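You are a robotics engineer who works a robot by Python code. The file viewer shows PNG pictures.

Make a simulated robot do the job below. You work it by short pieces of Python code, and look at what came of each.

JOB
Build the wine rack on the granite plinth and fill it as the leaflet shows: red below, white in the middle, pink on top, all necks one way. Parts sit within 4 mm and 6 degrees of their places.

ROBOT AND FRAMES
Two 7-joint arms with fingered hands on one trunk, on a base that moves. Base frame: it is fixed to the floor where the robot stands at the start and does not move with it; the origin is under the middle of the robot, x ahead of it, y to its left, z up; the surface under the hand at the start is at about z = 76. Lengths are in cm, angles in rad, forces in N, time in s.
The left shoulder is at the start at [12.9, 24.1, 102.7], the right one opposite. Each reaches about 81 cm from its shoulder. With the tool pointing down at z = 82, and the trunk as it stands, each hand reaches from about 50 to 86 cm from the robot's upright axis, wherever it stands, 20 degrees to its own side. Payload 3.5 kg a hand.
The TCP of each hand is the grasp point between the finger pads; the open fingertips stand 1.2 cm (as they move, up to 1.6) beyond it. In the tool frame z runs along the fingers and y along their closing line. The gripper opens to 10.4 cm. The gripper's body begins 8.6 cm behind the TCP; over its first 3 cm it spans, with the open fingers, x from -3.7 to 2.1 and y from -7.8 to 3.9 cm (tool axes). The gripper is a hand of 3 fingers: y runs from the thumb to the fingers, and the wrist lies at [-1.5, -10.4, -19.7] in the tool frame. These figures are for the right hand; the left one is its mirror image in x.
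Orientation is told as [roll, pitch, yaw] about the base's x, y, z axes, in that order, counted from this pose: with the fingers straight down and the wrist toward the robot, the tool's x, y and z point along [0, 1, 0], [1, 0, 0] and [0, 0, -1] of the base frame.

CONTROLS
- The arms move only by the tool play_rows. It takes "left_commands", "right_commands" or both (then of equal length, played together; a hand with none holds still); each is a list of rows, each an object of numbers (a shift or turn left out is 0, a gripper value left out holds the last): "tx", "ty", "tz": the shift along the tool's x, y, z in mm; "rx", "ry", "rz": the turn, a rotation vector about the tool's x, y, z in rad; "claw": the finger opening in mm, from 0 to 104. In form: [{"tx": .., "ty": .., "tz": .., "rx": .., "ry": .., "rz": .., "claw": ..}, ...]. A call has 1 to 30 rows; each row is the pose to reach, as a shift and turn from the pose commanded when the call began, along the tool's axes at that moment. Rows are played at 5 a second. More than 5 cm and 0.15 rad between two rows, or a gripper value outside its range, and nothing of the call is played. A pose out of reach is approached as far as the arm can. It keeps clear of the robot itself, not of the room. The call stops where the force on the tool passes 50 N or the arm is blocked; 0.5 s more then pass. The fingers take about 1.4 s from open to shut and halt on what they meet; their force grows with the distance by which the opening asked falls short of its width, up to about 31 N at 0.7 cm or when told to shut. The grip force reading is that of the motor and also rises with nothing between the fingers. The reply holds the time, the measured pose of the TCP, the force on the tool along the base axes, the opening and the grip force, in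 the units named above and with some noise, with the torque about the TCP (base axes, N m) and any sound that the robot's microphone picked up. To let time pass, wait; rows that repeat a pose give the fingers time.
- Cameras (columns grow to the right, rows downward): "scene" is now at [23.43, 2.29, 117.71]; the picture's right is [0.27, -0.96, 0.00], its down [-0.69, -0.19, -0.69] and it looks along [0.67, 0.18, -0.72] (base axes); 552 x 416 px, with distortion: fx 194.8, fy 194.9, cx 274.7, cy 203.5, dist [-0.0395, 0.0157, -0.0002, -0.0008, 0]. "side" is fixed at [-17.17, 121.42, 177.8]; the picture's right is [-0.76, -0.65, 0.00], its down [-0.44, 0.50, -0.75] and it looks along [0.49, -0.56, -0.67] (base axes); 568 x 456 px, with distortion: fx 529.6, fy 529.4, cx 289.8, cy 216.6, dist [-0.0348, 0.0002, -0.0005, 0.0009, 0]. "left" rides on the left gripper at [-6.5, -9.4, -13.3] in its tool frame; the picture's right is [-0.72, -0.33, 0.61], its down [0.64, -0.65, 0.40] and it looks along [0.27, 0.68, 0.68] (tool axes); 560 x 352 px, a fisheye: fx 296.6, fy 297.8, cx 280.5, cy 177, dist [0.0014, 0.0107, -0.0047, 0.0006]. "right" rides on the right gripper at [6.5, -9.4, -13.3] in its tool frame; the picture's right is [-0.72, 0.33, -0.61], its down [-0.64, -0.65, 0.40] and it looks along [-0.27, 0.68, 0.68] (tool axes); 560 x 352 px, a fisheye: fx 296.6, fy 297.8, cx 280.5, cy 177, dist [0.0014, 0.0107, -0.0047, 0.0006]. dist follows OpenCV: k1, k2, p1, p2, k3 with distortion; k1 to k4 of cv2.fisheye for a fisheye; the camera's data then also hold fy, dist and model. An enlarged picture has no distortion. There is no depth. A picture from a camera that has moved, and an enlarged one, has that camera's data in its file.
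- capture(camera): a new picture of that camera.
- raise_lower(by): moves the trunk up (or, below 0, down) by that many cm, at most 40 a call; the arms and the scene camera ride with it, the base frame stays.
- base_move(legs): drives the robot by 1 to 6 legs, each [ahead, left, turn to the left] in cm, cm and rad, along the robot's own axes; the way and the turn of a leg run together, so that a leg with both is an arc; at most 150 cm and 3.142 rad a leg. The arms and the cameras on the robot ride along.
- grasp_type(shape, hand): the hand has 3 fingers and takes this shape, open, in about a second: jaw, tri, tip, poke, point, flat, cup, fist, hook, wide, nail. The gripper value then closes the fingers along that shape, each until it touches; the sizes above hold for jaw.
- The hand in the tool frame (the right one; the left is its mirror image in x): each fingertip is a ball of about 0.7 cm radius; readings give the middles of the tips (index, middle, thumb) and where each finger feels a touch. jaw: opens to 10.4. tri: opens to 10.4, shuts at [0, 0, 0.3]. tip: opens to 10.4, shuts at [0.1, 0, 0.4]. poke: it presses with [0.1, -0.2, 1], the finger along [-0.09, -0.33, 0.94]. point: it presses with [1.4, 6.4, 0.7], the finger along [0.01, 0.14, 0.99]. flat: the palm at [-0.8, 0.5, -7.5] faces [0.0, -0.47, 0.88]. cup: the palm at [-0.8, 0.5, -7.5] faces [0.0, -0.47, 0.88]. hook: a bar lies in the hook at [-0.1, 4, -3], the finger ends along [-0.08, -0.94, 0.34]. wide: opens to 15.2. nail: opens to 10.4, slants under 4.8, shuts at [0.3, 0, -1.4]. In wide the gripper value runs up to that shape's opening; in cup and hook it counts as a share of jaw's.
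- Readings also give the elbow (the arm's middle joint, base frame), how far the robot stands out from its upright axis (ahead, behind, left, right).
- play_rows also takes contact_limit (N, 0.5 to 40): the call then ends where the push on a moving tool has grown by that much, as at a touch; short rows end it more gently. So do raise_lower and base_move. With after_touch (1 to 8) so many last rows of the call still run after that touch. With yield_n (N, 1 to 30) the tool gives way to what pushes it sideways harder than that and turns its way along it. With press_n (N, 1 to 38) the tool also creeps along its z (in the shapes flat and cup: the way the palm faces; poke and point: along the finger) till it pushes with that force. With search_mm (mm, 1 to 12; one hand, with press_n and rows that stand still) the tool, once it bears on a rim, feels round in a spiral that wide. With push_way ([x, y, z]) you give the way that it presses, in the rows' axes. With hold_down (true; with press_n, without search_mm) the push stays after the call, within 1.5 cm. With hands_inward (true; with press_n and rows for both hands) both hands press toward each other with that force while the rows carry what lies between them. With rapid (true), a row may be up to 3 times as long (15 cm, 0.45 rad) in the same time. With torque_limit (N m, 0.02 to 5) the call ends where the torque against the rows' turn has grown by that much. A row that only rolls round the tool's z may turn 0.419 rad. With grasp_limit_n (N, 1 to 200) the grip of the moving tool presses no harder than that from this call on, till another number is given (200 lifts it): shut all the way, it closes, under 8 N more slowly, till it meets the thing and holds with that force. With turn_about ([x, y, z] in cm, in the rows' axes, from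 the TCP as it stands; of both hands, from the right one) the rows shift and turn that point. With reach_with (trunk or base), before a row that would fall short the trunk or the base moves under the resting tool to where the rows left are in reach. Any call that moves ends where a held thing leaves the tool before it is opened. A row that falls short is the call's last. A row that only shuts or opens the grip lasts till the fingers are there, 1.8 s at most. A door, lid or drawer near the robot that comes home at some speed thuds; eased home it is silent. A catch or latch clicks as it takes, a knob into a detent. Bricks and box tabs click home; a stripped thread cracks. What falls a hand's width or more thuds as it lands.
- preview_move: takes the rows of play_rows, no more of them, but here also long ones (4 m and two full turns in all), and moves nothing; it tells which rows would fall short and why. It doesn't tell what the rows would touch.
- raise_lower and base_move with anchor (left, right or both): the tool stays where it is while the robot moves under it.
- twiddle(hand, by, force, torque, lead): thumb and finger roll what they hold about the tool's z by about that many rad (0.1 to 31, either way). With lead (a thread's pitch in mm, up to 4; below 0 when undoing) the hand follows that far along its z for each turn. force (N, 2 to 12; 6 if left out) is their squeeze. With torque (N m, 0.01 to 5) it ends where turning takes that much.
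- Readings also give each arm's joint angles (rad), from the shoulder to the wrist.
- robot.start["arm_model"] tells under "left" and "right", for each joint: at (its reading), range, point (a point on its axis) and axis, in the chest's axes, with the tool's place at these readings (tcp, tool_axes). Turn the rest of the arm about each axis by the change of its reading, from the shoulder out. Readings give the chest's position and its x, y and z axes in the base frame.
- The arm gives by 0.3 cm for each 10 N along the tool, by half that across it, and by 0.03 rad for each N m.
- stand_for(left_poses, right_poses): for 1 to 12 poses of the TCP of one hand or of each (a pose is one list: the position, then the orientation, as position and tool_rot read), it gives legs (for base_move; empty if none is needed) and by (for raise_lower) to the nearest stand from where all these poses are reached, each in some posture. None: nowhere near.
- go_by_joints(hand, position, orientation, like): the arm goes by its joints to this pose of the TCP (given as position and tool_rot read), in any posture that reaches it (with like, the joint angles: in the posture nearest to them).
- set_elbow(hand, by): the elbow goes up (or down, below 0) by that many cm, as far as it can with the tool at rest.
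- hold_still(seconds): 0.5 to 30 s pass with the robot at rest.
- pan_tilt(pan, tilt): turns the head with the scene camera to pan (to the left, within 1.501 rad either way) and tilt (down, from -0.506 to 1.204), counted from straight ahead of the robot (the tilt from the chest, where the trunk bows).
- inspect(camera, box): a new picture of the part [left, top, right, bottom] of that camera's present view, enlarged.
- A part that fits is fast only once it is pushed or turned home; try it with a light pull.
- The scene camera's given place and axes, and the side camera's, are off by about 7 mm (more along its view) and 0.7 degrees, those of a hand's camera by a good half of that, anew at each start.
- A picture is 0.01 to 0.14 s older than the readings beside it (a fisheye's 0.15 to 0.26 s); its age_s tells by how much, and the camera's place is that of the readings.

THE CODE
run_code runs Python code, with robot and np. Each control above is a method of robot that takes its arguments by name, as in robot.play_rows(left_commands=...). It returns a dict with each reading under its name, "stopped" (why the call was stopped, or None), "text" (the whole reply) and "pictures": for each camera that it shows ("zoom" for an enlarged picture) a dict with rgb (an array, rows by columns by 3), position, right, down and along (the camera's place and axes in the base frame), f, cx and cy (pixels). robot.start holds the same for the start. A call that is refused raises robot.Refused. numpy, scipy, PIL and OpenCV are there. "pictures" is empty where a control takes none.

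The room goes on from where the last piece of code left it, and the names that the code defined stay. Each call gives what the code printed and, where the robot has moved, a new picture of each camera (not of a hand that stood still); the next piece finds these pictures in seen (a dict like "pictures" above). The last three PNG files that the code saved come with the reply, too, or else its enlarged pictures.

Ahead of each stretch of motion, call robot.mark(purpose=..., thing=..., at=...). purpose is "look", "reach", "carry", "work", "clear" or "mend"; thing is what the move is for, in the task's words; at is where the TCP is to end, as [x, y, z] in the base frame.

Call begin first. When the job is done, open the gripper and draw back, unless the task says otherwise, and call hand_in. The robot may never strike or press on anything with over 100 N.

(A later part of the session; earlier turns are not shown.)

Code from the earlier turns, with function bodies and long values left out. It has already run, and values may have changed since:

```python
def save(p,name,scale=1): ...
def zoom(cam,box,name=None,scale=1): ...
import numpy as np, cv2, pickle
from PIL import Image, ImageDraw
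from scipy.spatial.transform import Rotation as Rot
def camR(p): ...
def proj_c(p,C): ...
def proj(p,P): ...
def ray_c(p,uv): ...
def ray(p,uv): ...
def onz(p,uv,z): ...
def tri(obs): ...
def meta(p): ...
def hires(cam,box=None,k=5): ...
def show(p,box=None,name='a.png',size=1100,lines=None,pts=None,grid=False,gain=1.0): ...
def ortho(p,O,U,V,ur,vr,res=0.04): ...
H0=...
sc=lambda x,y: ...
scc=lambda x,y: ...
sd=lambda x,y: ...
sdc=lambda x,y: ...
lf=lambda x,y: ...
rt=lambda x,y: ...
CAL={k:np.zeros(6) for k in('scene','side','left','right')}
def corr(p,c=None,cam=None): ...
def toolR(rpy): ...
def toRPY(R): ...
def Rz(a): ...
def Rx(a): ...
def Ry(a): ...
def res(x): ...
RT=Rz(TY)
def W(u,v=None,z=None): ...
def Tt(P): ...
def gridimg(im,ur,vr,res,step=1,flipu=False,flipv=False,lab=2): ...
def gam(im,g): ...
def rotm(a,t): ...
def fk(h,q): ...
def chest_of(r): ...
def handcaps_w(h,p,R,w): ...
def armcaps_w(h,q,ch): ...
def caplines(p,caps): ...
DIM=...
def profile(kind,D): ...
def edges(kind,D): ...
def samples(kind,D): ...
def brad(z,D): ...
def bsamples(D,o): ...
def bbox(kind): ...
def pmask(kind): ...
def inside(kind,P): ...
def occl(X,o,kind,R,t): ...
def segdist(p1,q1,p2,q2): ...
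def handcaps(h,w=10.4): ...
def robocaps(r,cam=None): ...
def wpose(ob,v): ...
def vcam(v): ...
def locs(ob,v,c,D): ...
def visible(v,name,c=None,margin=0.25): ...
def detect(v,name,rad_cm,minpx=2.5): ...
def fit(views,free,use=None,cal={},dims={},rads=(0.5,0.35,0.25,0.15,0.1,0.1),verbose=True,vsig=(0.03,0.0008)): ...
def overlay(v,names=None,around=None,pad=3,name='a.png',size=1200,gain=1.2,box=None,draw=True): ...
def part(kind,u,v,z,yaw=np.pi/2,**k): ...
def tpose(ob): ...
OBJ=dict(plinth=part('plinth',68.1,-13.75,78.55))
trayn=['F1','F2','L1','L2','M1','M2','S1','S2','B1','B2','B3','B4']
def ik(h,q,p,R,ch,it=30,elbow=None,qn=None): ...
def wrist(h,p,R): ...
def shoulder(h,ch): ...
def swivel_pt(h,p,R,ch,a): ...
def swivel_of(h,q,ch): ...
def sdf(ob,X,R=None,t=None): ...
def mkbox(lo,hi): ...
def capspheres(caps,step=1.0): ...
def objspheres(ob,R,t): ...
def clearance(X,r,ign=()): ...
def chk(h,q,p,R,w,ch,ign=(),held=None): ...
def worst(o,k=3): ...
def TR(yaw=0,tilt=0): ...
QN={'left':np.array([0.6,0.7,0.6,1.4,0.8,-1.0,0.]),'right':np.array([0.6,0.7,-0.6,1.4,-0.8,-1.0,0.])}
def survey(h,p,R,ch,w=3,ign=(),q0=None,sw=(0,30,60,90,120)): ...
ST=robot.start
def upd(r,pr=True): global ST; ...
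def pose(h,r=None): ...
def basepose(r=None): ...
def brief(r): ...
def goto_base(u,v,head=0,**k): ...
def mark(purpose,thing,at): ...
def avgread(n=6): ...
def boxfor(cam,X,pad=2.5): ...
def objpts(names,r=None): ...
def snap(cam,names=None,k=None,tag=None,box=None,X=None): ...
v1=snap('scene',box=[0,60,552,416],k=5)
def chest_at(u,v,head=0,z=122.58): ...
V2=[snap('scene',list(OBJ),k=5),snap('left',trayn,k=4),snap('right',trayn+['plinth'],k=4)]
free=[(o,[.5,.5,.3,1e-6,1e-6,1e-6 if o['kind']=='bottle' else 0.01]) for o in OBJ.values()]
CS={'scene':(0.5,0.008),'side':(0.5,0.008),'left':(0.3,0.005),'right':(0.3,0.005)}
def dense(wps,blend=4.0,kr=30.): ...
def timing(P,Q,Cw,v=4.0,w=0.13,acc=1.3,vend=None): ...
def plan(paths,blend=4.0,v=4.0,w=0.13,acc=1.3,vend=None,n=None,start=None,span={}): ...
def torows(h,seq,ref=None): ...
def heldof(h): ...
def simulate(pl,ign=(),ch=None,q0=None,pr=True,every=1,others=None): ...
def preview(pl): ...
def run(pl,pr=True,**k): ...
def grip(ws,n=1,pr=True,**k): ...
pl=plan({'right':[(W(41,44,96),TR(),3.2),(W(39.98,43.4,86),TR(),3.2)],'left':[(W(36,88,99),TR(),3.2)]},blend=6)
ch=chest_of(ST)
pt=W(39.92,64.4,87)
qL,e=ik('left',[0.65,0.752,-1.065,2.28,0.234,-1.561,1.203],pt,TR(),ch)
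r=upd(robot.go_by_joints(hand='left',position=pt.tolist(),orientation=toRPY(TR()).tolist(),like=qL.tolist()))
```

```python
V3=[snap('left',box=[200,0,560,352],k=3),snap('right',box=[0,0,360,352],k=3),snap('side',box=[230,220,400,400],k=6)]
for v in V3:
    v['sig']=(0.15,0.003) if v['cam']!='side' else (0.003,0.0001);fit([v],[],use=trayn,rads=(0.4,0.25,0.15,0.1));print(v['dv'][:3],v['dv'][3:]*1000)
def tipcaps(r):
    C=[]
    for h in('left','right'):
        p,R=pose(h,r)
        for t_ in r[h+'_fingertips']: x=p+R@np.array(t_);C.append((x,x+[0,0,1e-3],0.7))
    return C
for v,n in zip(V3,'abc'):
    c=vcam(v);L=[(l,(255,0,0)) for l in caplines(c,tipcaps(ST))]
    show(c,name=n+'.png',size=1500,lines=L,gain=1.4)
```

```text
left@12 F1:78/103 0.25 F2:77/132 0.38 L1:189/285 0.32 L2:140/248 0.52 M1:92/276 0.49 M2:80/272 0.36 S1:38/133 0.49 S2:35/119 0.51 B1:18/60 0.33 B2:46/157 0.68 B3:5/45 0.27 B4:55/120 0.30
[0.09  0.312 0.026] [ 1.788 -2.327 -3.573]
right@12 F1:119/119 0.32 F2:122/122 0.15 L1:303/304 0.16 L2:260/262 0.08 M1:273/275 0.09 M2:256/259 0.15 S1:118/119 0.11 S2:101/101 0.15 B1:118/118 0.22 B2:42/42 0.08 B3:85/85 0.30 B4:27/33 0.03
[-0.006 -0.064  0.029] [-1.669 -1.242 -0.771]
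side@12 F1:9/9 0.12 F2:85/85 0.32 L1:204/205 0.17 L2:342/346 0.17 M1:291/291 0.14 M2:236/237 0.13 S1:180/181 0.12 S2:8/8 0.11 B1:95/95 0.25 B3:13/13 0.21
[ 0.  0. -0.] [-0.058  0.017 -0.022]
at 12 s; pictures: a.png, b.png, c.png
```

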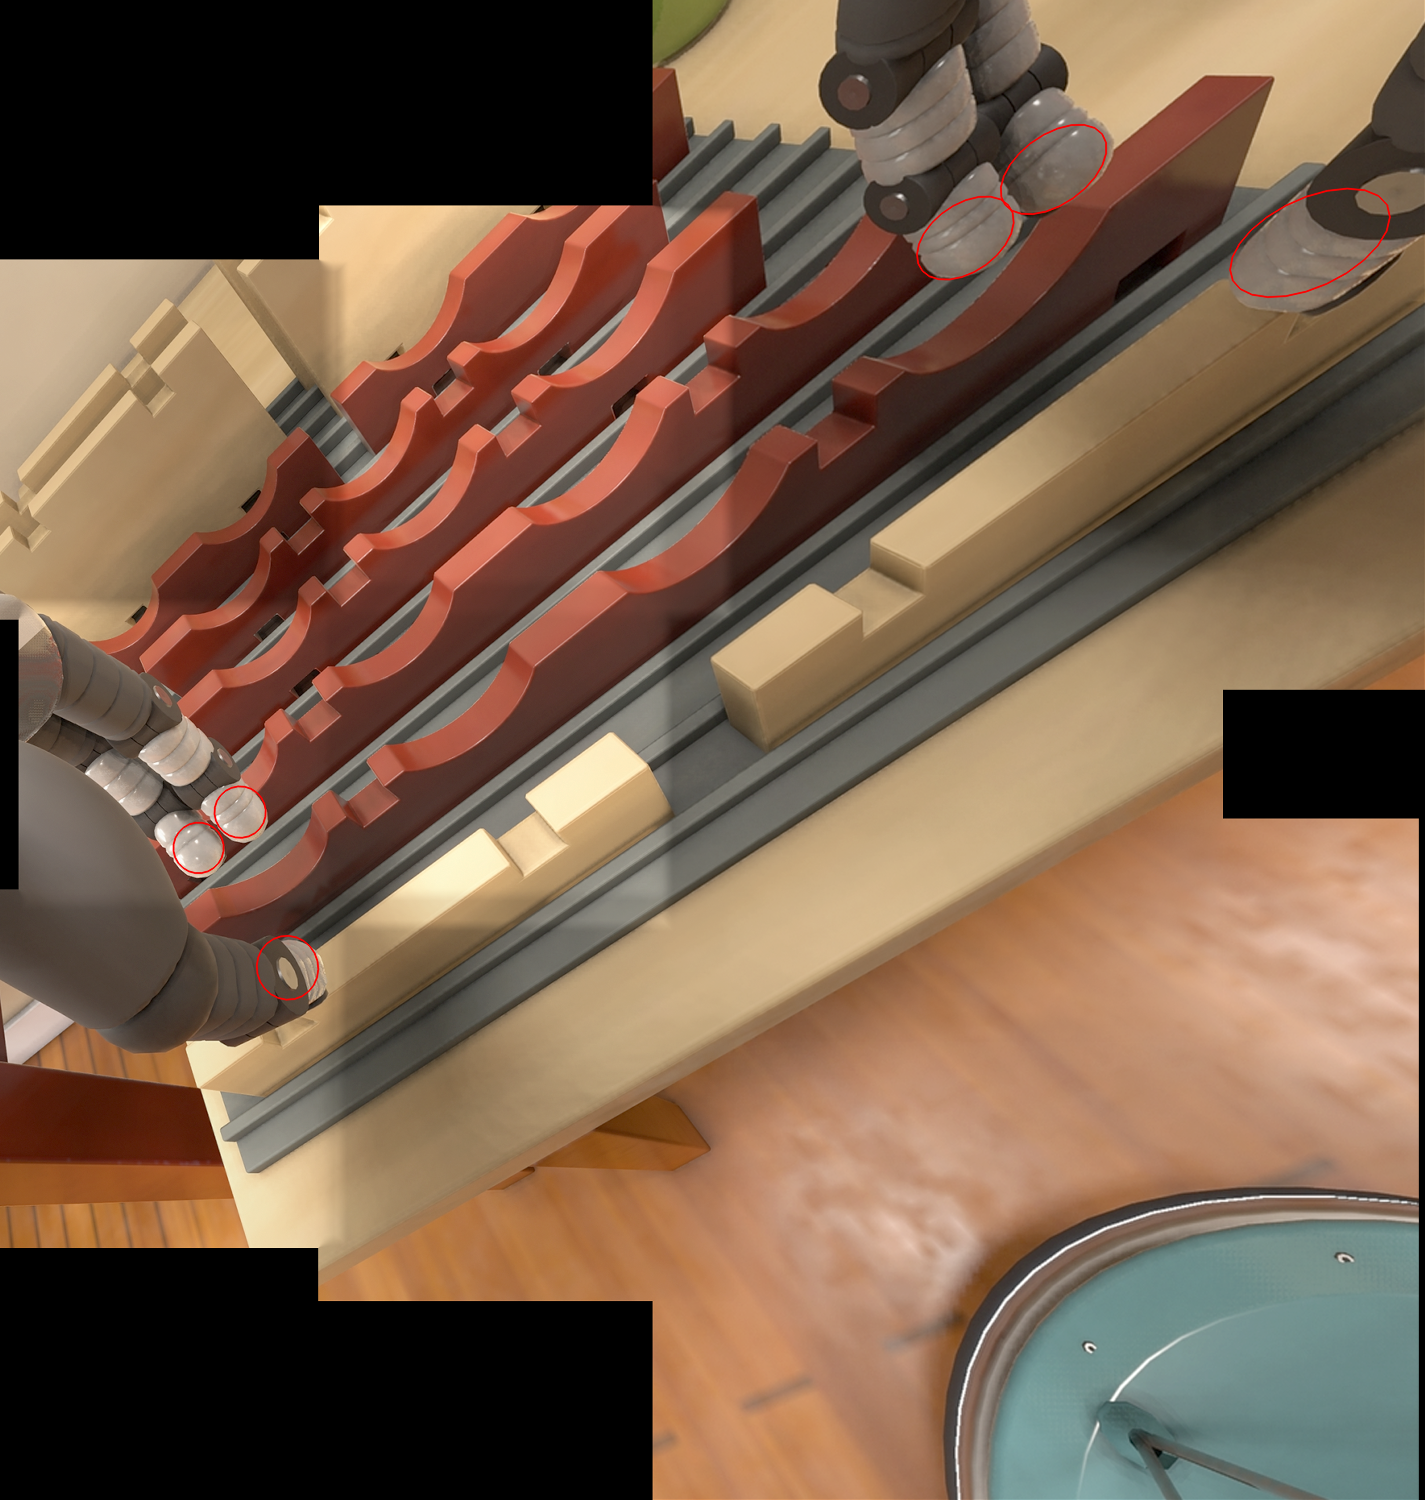

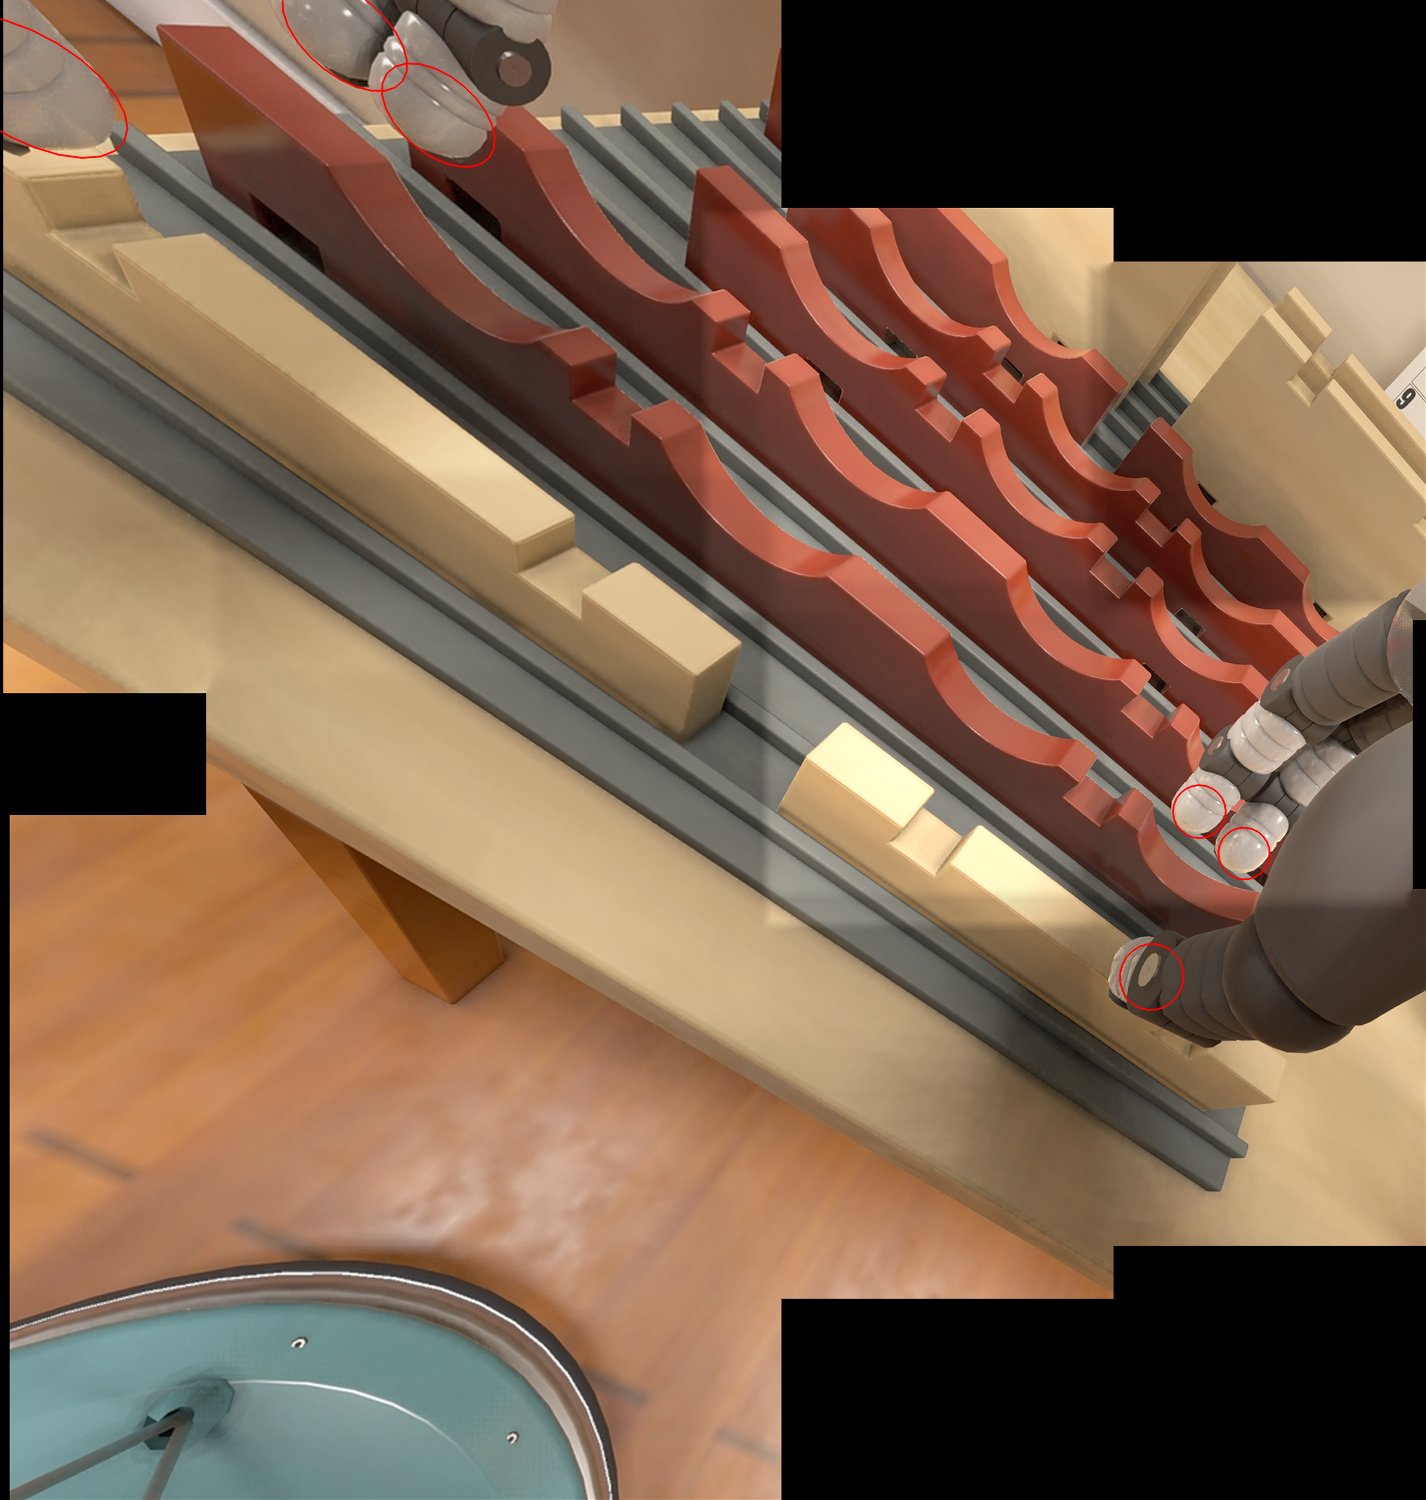

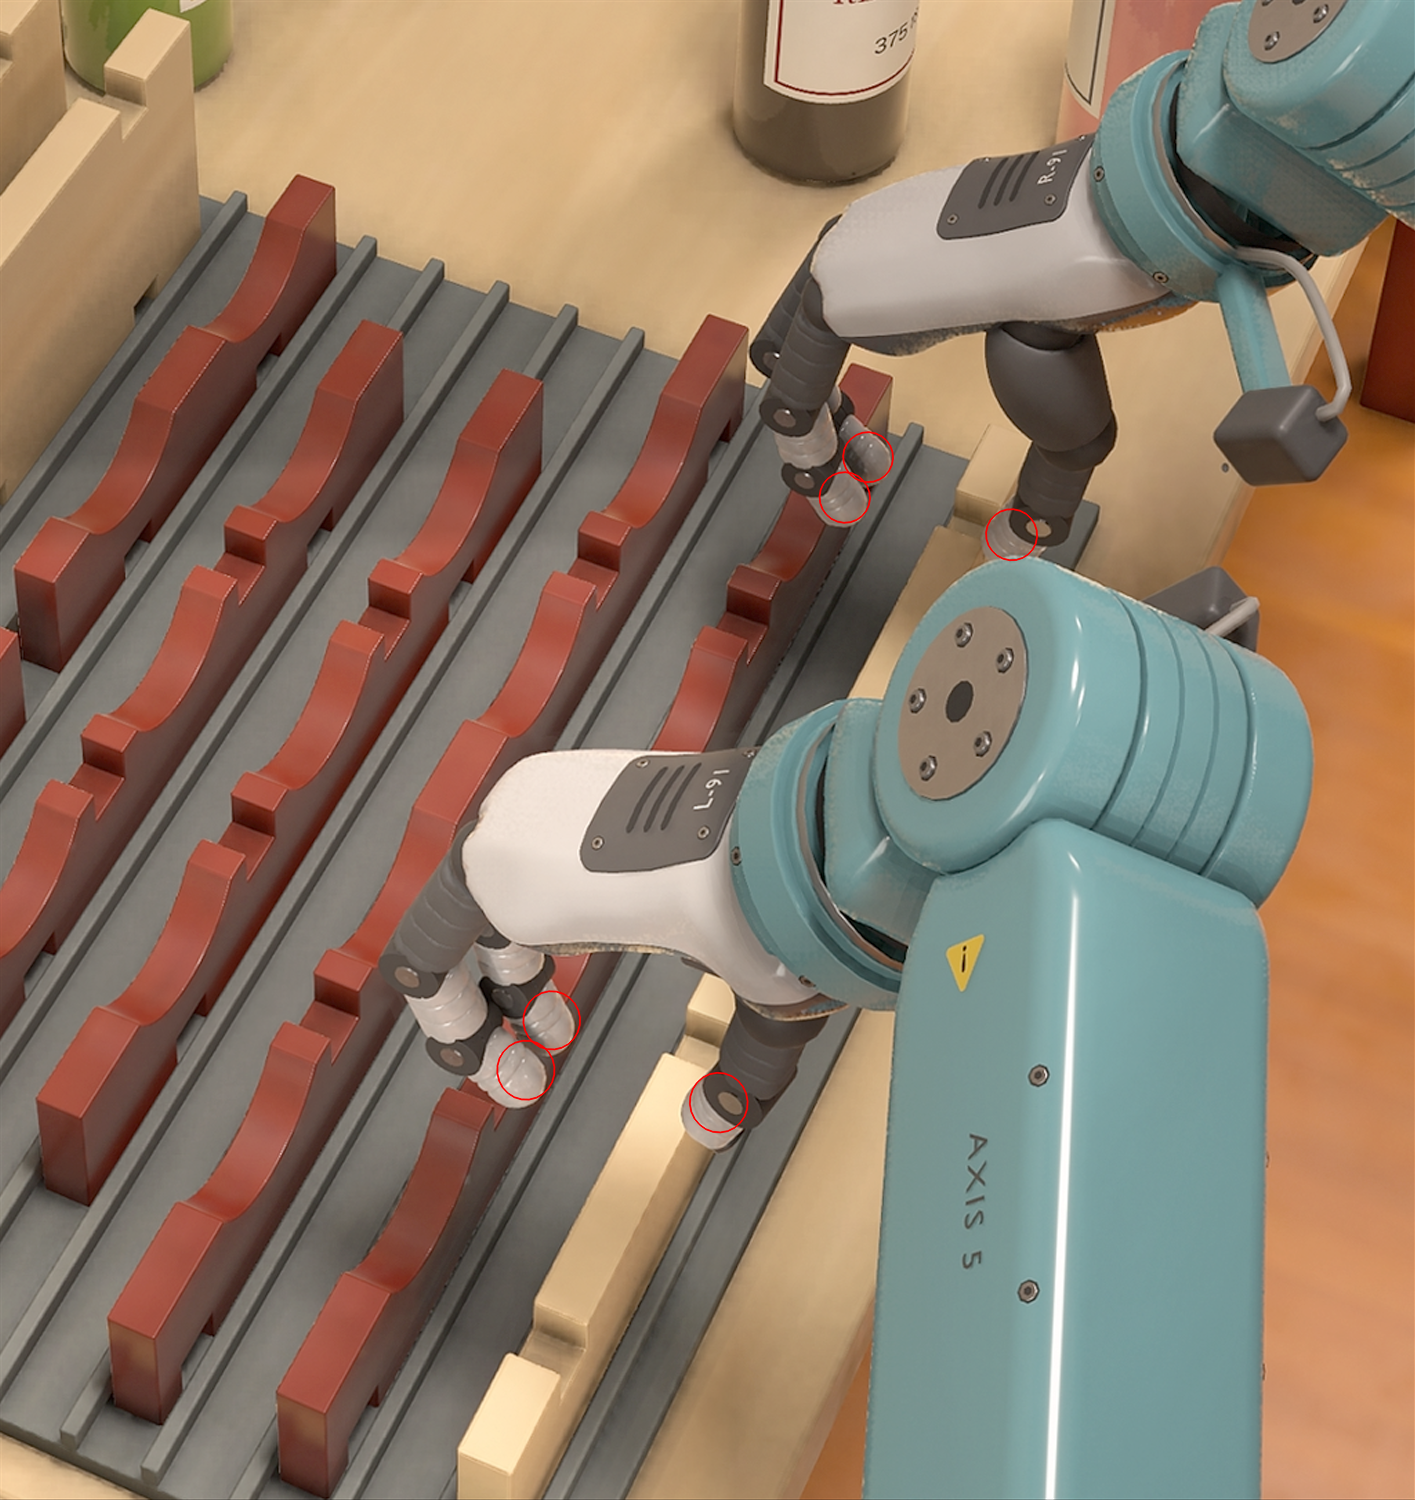

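```python
src=open('lib1.py').read()
old=src[src.index("    for t in T:\n        s=F"):src.index("    out={q:")]
new='''    LAY=[]
    for t in T:
        s=F/t['f'];h,w=t['rgb'].shape[:2]
        x0=max(0,int(cx-s*t['cx'])-2);y0=max(0,int(cy-s*t['cy'])-2);x1=min(W,int(cx+s*(w-t['cx']))+2);y1=min(H,int(cy+s*(h-t['cy']))+2)
        if x1<=x0 or y1<=y0: continue
        M=np.array([[s,0,cx-s*(t['cx']-.5)-x0],[0,s,cy-s*(t['cy']-.5)-y0]])
        im=cv2.warpAffine(t['rgb'],M,(x1-x0,y1-y0),flags=cv2.INTER_CUBIC,borderMode=cv2.BORDER_REPLICATE).astype(np.float32)
        yy,xx=np.mgrid[:h,:w];m=np.minimum(np.minimum(xx,w-1-xx),np.minimum(yy,h-1-yy)).astype(np.float32);m=np.clip(m-1,0,50)**2*s**-2
        LAY.append((x0,y0,x1,y1,im,cv2.warpAffine(m.astype(np.float32),M,(x1-x0,y1-y0))))
    n=len(LAY);A=[0.05*np.eye(n)];B=[np.zeros((n,3))]
    for i in range(n):
        for j in range(i):
            a,c=LAY[i],LAY[j];x0,y0,x1,y1=max(a[0],c[0]),max(a[1],c[1]),min(a[2],c[2]),min(a[3],c[3])
            if x1-x0<4 or y1-y0<4: continue
            cr=lambda L,k:L[k][y0-L[1]:y1-L[1]:2,x0-L[0]:x1-L[0]:2]
            ok=(cr(a,5)>1)&(cr(c,5)>1)&(cr(a,4).max(2)<245)&(cr(c,4).max(2)<245)
            if ok.sum()<30: continue
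            r=np.zeros((1,n));r[0,i]=1;r[0,j]=-1;A.append(r);B.append(np.log(cr(c,4)[ok].mean(0)/cr(a,4)[ok].mean(0))[None])
    G=np.exp(np.linalg.lstsq(np.vstack(A),np.vstack(B),rcond=None)[0])*0.95
    for (x0,y0,x1,y1,im,m),g in zip(LAY,G): acc[y0:y1,x0:x1]+=im*g*m[...,None];wt[y0:y1,x0:x1]+=m
'''
src=src.replace(old,new);open('lib1.py','w').write(src);exec(src)
def px(v,x,y): return np.array([x,y])*max(v['rgb'].shape[:2])/1500
vl,vs=V3[0],V3[2]
vl['dv']=np.zeros(6)
overlay(vl,trayn,name='a.png',size=1400)
p,R=pose('right')
for n,a,b in(('PIP',(853,92),(786,417)),('DIP',(895,205),(805,481)),('thIP',(1388,200),(1037,527))):
    X,e=tri([(vcam(vl),px(vl,*a)),(vcam(vs),px(vs,*b))]);print(n,R.T@(X-p),e)
```

```text
PIP [ 1.627  3.705 -3.477] [0.18 0.18]
DIP [ 1.429  3.094 -1.022] [0.217 0.217]
thIP [ 1.022 -3.455 -1.745] [0.102 0.102]
at 12 s; pictures: a.png
```

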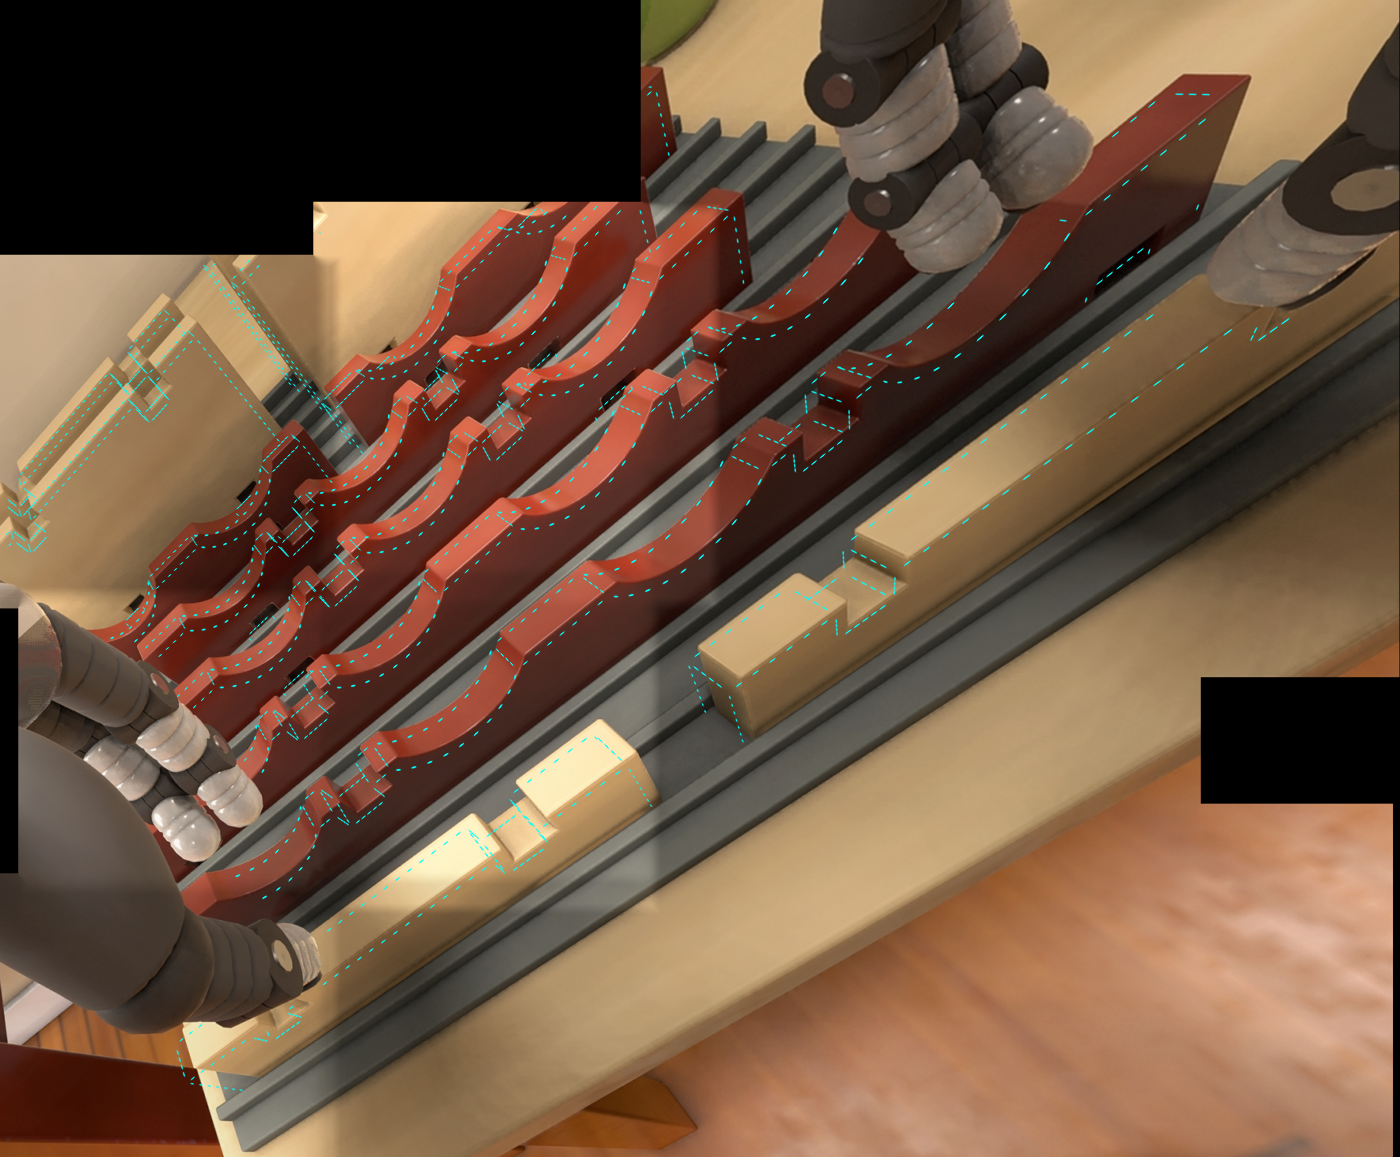

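```python
lib=r'''
def gradmaps(v,s):
    k=('g',s)
    if k not in v:
        im=cv2.GaussianBlur(np.sqrt(v['rgb'].astype(np.float32)/255),(0,0),1.2);gx=cv2.Sobel(im,cv2.CV_32F,1,0)/8;gy=cv2.Sobel(im,cv2.CV_32F,0,1)/8
        a,b,c=(gx*gx).sum(2),(gx*gy).sum(2),(gy*gy).sum(2);m=np.sqrt(a+c)+1e-6;w=np.clip((m-0.003)/0.012,0,1)/m**2
        v[k]=cv2.GaussianBlur(np.dstack([(a-c)*w,2*b*w]),(0,0),s)
    return v[k]
def escore(v,c,X,Tw,s):
    uv=proj(c,X);tg=proj(c,X+0.05*Tw)-uv;a=np.arctan2(tg[:,1],tg[:,0])+np.pi/2;g=gradmaps(v,s);H,Wd=g.shape[:2]
    q=g[np.clip(uv[:,1].round().astype(int),0,H-1),np.clip(uv[:,0].round().astype(int),0,Wd-1)];return (q[:,0]*np.cos(2*a)+q[:,1]*np.sin(2*a)).sum()
def vispts(v,names):
    X=[];Tw=[];c=vcam(v)
    for nm in names:
        if nm not in v['objs']: continue
        ob=v['objs'][nm];R,t=wpose(ob,v);P,T,N=locs(ob,v,c,DIM);ok=visible(v,nm,c);X.append(P[ok]@R.T+t);Tw.append(T[ok]@R.T)
    return np.vstack(X),np.vstack(Tw)
def cem(f,sig,n=250,it=7,seed=0):
    rs=np.random.RandomState(seed);sig=np.array(sig,float);mu=np.zeros(len(sig));C=np.diag(sig**2);best=(f(mu),mu)
    for i in range(it):
        Z=rs.multivariate_normal(mu,C,n);sc=np.array([f(z) for z in Z]);o=np.argsort(-sc)[:n//8]
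        if sc[o[0]]>best[0]: best=(sc[o[0]],Z[o[0]])
        w=np.log(len(o)+1)-np.log(np.arange(1,len(o)+1));w/=w.sum();d=Z[o]-mu;mu=w@Z[o];d2=Z[o]-mu;C=0.3*(d.T*w)@d+0.7*(d2.T*w)@d2+np.diag((0.03*sig)**2)
    return best[1]
def coarse_view(v,names,sig=(0.3,0.004),s=4):
    X,Tw=vispts(v,names);k=max(1,len(X)//700);X,Tw=X[::k],Tw[::k];base=CAL[v['cam']]+v['dv'];lite={q:v[q] for q in('position','right','down','along','f','cx','cy')}
    v['dv']=v['dv']+cem(lambda z:escore(v,corr(lite,base+z),X,Tw,s),[sig[0]]*3+[sig[1]]*3)
def coarse_obj(views,nm,sig,s=4):
    ob=OBJ[nm];Dt=[]
    for v in views:
        X,Tw=vispts(v,[nm]);R,t=wpose(ob,v);Rp=v['tool'][ob['hand']][1] if ob.get('hand') else np.eye(3);c=vcam(v)
        if len(X): Dt.append((v,{q:c[q] for q in('position','right','down','along','f','cx','cy')},X-t,Tw,t,Rp))
    def f(z):
        e=0
        for v,c,X,Tw,t,Rp in Dt:
            Rd=Rot.from_rotvec(Rp@z[3:]).as_matrix();e+=escore(v,c,X@Rd.T+t+Rp@z[:3],Tw@Rd.T,s)
        return e
    z=cem(f,sig);ob['t']=ob['t']+z[:3];ob['R']=Rot.from_rotvec(z[3:]).as_matrix()@ob['R'];return z
'''
open('lib9.py','w').write(lib); exec(lib)
for v in V2[1:]+V3[:2]:
    p,R=v['tool'][v['cam']];print(v['tag'],R.T@(v['position']-p),R.T@v['along'],R.T@v['right'])
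coarse_view(vl,trayn);print(vl['dv']);vl['sig']=(0.3,0.005);fit([vl],[],use=trayn,rads=(0.2,0.15,0.1));print(vl['dv'])
VIEWS=list(H0.values())+[v1]+V2+V3
for v in VIEWS: v['sig']=(0.04,0.0008) if v['cam']!='side' else (0.003,0.0001)
fit(VIEWS,free,cal=CS,dims={k:0.3 for k in DIM if k not in('gd','PH')},rads=(0.2,0.15,0.15,0.1,0.1),verbose=False)
print({k:round(v,3) for k,v in DIM.items()});print(CAL)
for v in VIEWS: print(v['tag'],v['dv'][:3],v['dv'][3:]*1000)
for n in('plinth','F1','F2','L1','B1','R1'): print(n,tpose(OBJ[n]))
```

```text
left@7 [ -6.309  -9.557 -13.176] [0.268 0.684 0.679] [-0.721 -0.325  0.612]
right@7 [  6.484  -9.275 -13.373] [-0.27   0.683  0.679] [-0.718  0.327 -0.614]
left@12 [ -6.337  -9.335 -13.191] [0.267 0.684 0.679] [-0.719 -0.327  0.613]
right@12 [  6.456  -9.39  -13.423] [-0.268  0.685  0.678] [-0.719  0.327 -0.614]
[-0.423  0.12   0.098 -0.013  0.009  0.001]
left@12 F1:101/101 0.24 F2:124/125 0.13 L1:287/288 0.14 L2:243/246 0.08 M1:274/277 0.10 M2:265/269 0.14 S1:129/129 0.15 S2:117/118 0.13 B1:40/55 0.38 B2:156/157 0.29 B3:33/37 0.09 B4:123/123 0.25
[-0.432  0.142  0.107 -0.013  0.009  0.001]
{'t': 1.378, 'Lf': 16.994, 'Hf': 4.276, 'Hr': 4.098, 'Hb': 9.743, 'a': 4.807, 'nw': 1.51, 'nd': 1.208, 'p': 8.506, 'nwr': 1.637, 'ndr': 1.196, 'LL': 37.915, 'LM': 28.424, 'LS': 17.945, 'cw': 2.572, 'cd': 1.463, 'PL': 39.955, 'PW': 19.945, 'PH': 2.4, 'gl': 17.153, 'gw': 1.675, 'gd': 1.2, 'br': 2.889, 'cr': 1.393, 'bh': 23.887, 'ch': 4.492}
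{'scene': array([ 0.238, -0.196,  0.308,  0.003,  0.007,  0.015]), 'side': array([-0.611,  0.11 , -0.565, -0.001,  0.003, -0.009]), 'left': array([-0.124, -0.201, -0.647, -0.004, -0.003, -0.002]), 'right': array([-0.097,  0.351,  0.12 ,  0.006, -0.008,  0.003])}
scene0 [-0.012 -0.002  0.005] [-0.466  0.161  0.053]
side0 [-0. -0.  0.] [ 0.026 -0.014  0.005]
left0 [ 0.118 -0.058 -0.001] [ 3.07  -1.721  0.375]
right0 [-0.002 -0.021 -0.025] [1.056 0.001 0.212]
scene@4 [-0.023  0.017 -0.012] [0.175 0.019 0.057]
scene@7 [ 0.036 -0.016  0.009] [ 0.321 -0.107  0.036]
left@7 [ 0.01  -0.094 -0.109] [ 3.271 -1.291  0.088]
right@7 [ 0.015  0.04  -0.011] [-0.444  0.295  0.151]
left@12 [-0.131  0.148  0.099] [-6.434  2.934 -0.509]
right@12 [-0.014 -0.014  0.038] [-0.449 -0.496 -0.287]
side@12 [ 0.  0. -0.] [-0.026  0.014 -0.007]
plinth [ 68.285 -13.99   78.189  -0.     -0.     90.041]
F1 [40.138 43.839 76.54  -0.    -0.    90.06 ]
F2 [40.108 63.847 76.545 -0.    -0.    89.994]
L1 [44.85  53.843 76.694  0.     0.    90.006]
B1 [68.351 43.831 76.674 -0.    -0.    89.947]
R1 [ 70.152  16.503  76.      0.     -0.    -16.043]
at 12 s; pictures: none, as the robot has not moved
```

```python
vl['sig']=(0.4,0.015)
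fit(VIEWS,free,cal=CS,dims={k:0.3 for k in DIM if k not in('gd','PH')},rads=(0.15,0.15,0.1,0.1),verbose=False)
print({k:round(v,3) for k,v in DIM.items()});print(CAL)
for n in('plinth','F1','F2','L1','B1','R1'): print(n,tpose(OBJ[n]))
src=open('lib4.py').read()
a=src.index('def handcaps');b=src.index('def robocaps')
new='''def handcaps(h,w=10.4):
    s=1 if h=='right' else -1;y=w/2+0.7
    C=[([-1.5,-10.4,-19.7],[-1.5,-10.4,-19.6],5.3),([-1.5,-8.5,-17.2],[-1.3,-5.6,-13.2],3.7),([-0.8,-3.6,-11.3],[-0.3,1.5,-7.9],2.4),
       ([6.8,-10.2,-14.2],[6.8,-10.3,-14.2],2.2)]
    f=lambda a,b:a+(b-a)*(y-2.3)/3.6
    for x in(0.6,-1.1):
        k=[x,2.6,-7.2];m=[x*1.15,f(3.7,5.8),f(-3.5,-3.9)];d=[x*1.05,f(3.05,6.2),f(-1.0,-1.3)];C+=[(k,m,1.0),(m,d,0.85),(d,[x,y,0.4],0.76)]
    b=np.array([-0.2,-1.7,-8.2]);m=[0,f(-3.2,-4.0),f(-5.2,-5.2)];m2=[0,f(-3.4,-5.6),f(-1.75,-1.9)]
    C+=[(b,m,1.65),(m,m2,1.08),(m2,[0,-y-0.05,0.5],0.85)]
    return [(np.array(a)*[s,1,1],np.array(b)*[s,1,1],r) for a,b,r in C]
'''
src=src[:a]+new+src[b:];open('lib4.py','w').write(src);exec(new)
CAPN=['wrist','cuff','palm','cam','idx1','idx2','idx3','mid1','mid2','mid3','th1','th2','th3','upper','elbow','fore']
pl=plan({'right':[(W(39.93,43.45,83),TR(),2.6),(W(39.93,43.45,79.8),TR(),2.6)],'left':[(W(39.83,64.2,83.5),TR(),2.6),(W(39.83,64.2,79.85),TR(),2.6)]},v=2,vend=0.4,blend=1)
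simulate(pl)
```

```text
{'t': 1.378, 'Lf': 17.003, 'Hf': 4.266, 'Hr': 4.101, 'Hb': 9.757, 'a': 4.807, 'nw': 1.513, 'nd': 1.209, 'p': 8.513, 'nwr': 1.641, 'ndr': 1.195, 'LL': 37.952, 'LM': 28.436, 'LS': 17.954, 'cw': 2.574, 'cd': 1.464, 'PL': 39.984, 'PW': 19.958, 'PH': 2.4, 'gl': 17.165, 'gw': 1.677, 'gd': 1.2, 'br': 2.891, 'cr': 1.394, 'bh': 23.873, 'ch': 4.498}
{'scene': array([ 0.235, -0.198,  0.287,  0.003,  0.007,  0.015]), 'side': array([-0.645,  0.106, -0.645, -0.001,  0.004, -0.01 ]), 'left': array([-0.019, -0.231, -0.713, -0.   , -0.005, -0.002]), 'right': array([-0.106,  0.338,  0.112,  0.006, -0.008,  0.003])}
plinth [ 68.293 -14.009  78.158  -0.     -0.     90.038]
F1 [40.121 43.852 76.536 -0.    -0.    90.096]
F2 [40.094 63.88  76.539 -0.     0.    90.017]
L1 [44.84  53.864 76.677  0.     0.    90.005]
B1 [68.36  43.85  76.634 -0.    -0.    89.953]
R1 [ 70.162  16.503  75.998   0.     -0.    -16.043]
rows 7 | l.idx3-F2 0.3@6, r.mid3-F1 0.4@6, r.idx2-L1 0.6@6, l.idx2-L1 0.7@6, r.th3-tray 1.1@6, l.th3-tray 1.2@6, r.idx3-L1 1.3@3, l.idx3-L1 1.6@3, r.th3-table 2.4@6
   right ikerr 0.01 end [ 1.23  0.39 -1.91  1.94  0.33 -1.42  1.84] sw 86 margin [1.64 0.79 0.66 0.44 2.42 0.48 1.16] maxstep 0.03
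   left ikerr 0.01 end [ 0.53  0.72 -1.1   2.11  0.08 -1.37  1.21] sw 58 margin [1.68 1.12 1.47 0.24 2.66 0.45 1.79] maxstep 0.04
at 12 s; pictures: none, as the robot has not moved
```

```python
vr=V3[1]
for h,i,obs in(('right',0,[(vs,843,499),(vl,968,236),(vr,1199,810)]),('right',1,[(vs,868,457),(vl,1057,166),(vr,1243,852)]),('left',0,[(vs,548,1022),(vl,241,813),(vr,435,108)]),('left',1,[(vs,521,1076),(vl,198,852)])):
    X,e=tri([(vcam(v),px(v,x,y)) for v,x,y in obs]);p,R=pose(h);print(h,i,Tt(X-(p+R@np.array(ST[h+'_fingertips'][i]))),e)
lib=r'''
MOUNT={'left':(np.array([-6.5,-9.4,-13.3]),camR(dict(right=[-0.72,-0.326,0.6127],down=[0.6398,-0.6536,0.4042],along=[0.2687,0.6831,0.6791]))),
       'right':(np.array([6.5,-9.4,-13.3]),camR(dict(right=[-0.7185,0.327,-0.614],down=[-0.6415,-0.6533,0.4025],along=[-0.269,0.683,0.679])))}
def vistool(v):
    h=v['cam'];c=vcam(v);t,R=MOUNT[h];t2=t+R@CAL[h][:3];R2=R@Rot.from_rotvec(CAL[h][3:]).as_matrix();Rt=camR(c)@R2.T;return c['position']-Rt@t2,Rt
def bias(v):
    p,R=vistool(v);p0,Ra=v['tool'][v['cam']];return p-p0,Rot.from_matrix(R@Ra.T).as_rotvec()
'''
open('lib10.py','w').write(lib); exec(lib)
for v in VIEWS:
    if v['cam'] in MOUNT and 'tool' in v: b=bias(v);print(v['tag'],Tt(b[0]),Tt(b[1])*1000)
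```

```text
right 0 [ 0.228  0.033 -0.066] [0.054 0.096 0.058]
right 1 [0.175 0.059 0.01 ] [0.055 0.106 0.054]
left 0 [0.188 0.18  0.032] [0.045 0.106 0.083]
left 1 [0.107 0.324 0.112] [0.04 0.04]
left@7 [-0.157  0.178 -0.033] [-1.386 -0.964  0.219]
right@7 [ 0.106 -0.051  0.078] [-0.793 -0.647 -0.347]
left@12 [-0.04   0.555 -0.139] [-1.132 14.925  1.882]
right@12 [ 0.057 -0.001  0.099] [ 1.478 -1.059  1.279]
at 12 s; pictures: none, as the robot has not moved
```

```python
pl=plan({'right':[(W(39.95,43.45,83),TR(),2.6),(W(39.95,43.45,79.8),TR(),2.6)],'left':[(W(39.92,64.2,83.5),TR(),2.6),(W(39.92,64.2,79.85),TR(),2.6)]},v=2,vend=0.4,blend=1)
mark('reach','rack feet',W(39.95,43.45,79.8))
r=run(pl)
if not r['stopped'] and max(np.abs(r['left_contact_force']).max(),np.abs(r['right_contact_force']).max())<3:
    r=grip({'left':0,'right':0},grasp_limit_n=20);print(r['text'])
```

```text
t=14.3 stopped=None base [-0.958 48.774 -0.016] chest [  3.186  49.039 122.58 ]
  left [39.94 64.37 79.88] [-0.2  0.5  0.1] w 2.66 gf 0.0 F [-0.1 -0.1  0.4] sw 57 el [ 17.  91. 100.] [ 0.52  0.71 -1.08  2.1   0.09 -1.37  1.2 ]
  right [40.06 43.3  79.9 ] [-0.1 -0.5  0.3] w 2.48 gf 0.0 F [-1.5 -0.9  3.1] sw 86 el [ 30.  15. 109.] [ 1.23  0.4  -1.9   1.94  0.31 -1.42  1.83]
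   miss right [ 0.11 -0.15  0.1 ] [-1. -9.  5.]
   miss left [0.02 0.17 0.03] [-4.  9.  1.]
   note: ['right_touch: [-, [-0.77, 3.93, -0.06], -]', "left joints allow a turn about the tool's z of: [4.189, -1.222]", "right joints allow a turn about the tool's z of: [1.571, -1.396]"]
at 14 s; pictures: scene, right, left, side
```

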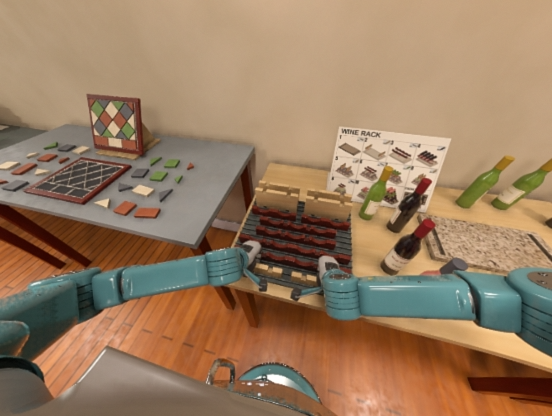

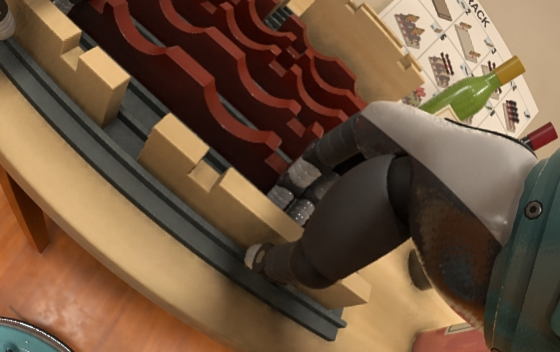

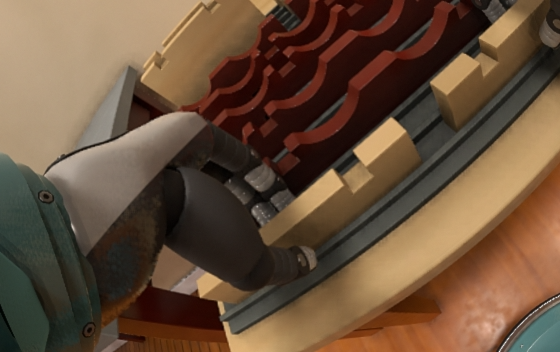

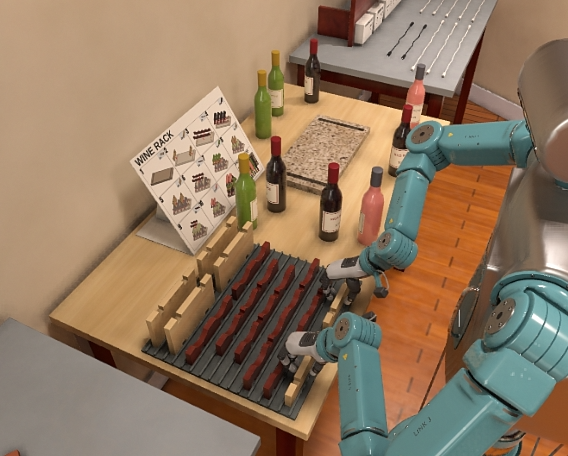

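```python
r=grip({'left':0,'right':0},grasp_limit_n=20)
V4=[snap('left',box=[150,60,560,352],k=3),snap('right',box=[0,60,410,352],k=3)]
for v in V4:
    v['sig']=(0.3,0.008);coarse_view(v,['L2','M1','M2','S1','S2','L1']);fit([v],[],use=['L2','M1','M2','S1','S2','B1','B2'],rads=(0.2,0.15,0.1));b=bias(v);print(v['tag'],Tt(b[0]),Tt(b[1])*1000)
for n in('F1','F2'): OBJ[n]['zmin']=77.5
fit(V4,[(OBJ[n],[.3,.3,.1,.05,.05,.03]) for n in('F1','F2','L1')],use=trayn,rads=(0.3,0.2,0.15,0.1))
for n in('F1','F2','L1'): print(n,tpose(OBJ[n]),OBJ[n]['sd'])
overlay(V4[0],['F2','L1'],around=['F2'],name='a.png');overlay(V4[1],['F1','L1'],around=['F1'],name='b.png')
```

```text
t=15.9 stopped=None base [-0.955 48.784 -0.016] chest [  3.223  49.06  122.57 ]
  left [39.96 64.4  79.85] [-0.1  0.5  0.1] w 1.15 gf 20.3 F [0.5 0.4 0. ] sw 57 el [ 17.  91. 100.] [ 0.51  0.71 -1.08  2.1   0.09 -1.37  1.2 ]
  right [39.94 43.31 79.76] [ 0.1 -0.3  0.1] w 0.72 gf 20.2 F [0.6 0.9 0.4] sw 86 el [ 30.  15. 109.] [ 1.22  0.4  -1.9   1.94  0.31 -1.42  1.83]
   tips left [[-0.45, 1.2, 0.42], [1.09, 1.06, 0.5], [-0.05, -1.29, 0.17]] [('left_touch', [[-0.49, 0.55, 0.42], [1.13, 0.63, 0.38], [-0.04, -0.9, 0.23]])]
   tips right [[0.44, 1.0, 0.4], [-0.97, 1.1, 0.45], [0.01, -1.42, 0.31]] [('right_touch', [[0.56, 0.6, 0.4], [-0.95, 0.6, 0.32], [-0.01, -0.9, 0.23]])]
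left@16 L2:104/104 0.08 M1:110/111 0.15 M2:88/89 0.20 S2:80/80 0.18 B2:53/53 0.21
left@16 [-0.199  0.174 -0.07 ] [-1.965 -0.614 -1.065]
right@16 L2:103/103 0.07 M1:101/104 0.16 M2:77/84 0.18 S1:64/66 0.18 B1:36/38 0.27
right@16 [0.143 0.096 0.078] [0.685 0.694 3.474]
left@16 F1:63/63 0.18 F2:98/98 0.20 L1:120/120 0.06 L2:104/104 0.07 M1:109/110 0.14 M2:89/90 0.20 S2:80/80 0.19 B2:53/53 0.24 B4:5/5 0.33
right@16 F1:97/98 0.15 F2:54/54 0.22 L1:108/108 0.07 L2:103/103 0.08 M1:101/104 0.15 M2:78/84 0.18 S1:64/66 0.19 B1:36/38 0.30
F1 [40.141 43.843 76.568 -0.09  -0.043 90.75 ] [0.044 0.018 0.033 0.004 0.008 0.002]
F2 [40.034 63.904 76.599 -1.793  0.16  90.13 ] [0.042 0.023 0.034 0.004 0.008 0.002]
L1 [44.839 53.873 76.664  0.38  -0.143 90.105] [0.04  0.016 0.029 0.005 0.006 0.004]
at 16 s; pictures: scene, right, left, side, a.png, b.png
```

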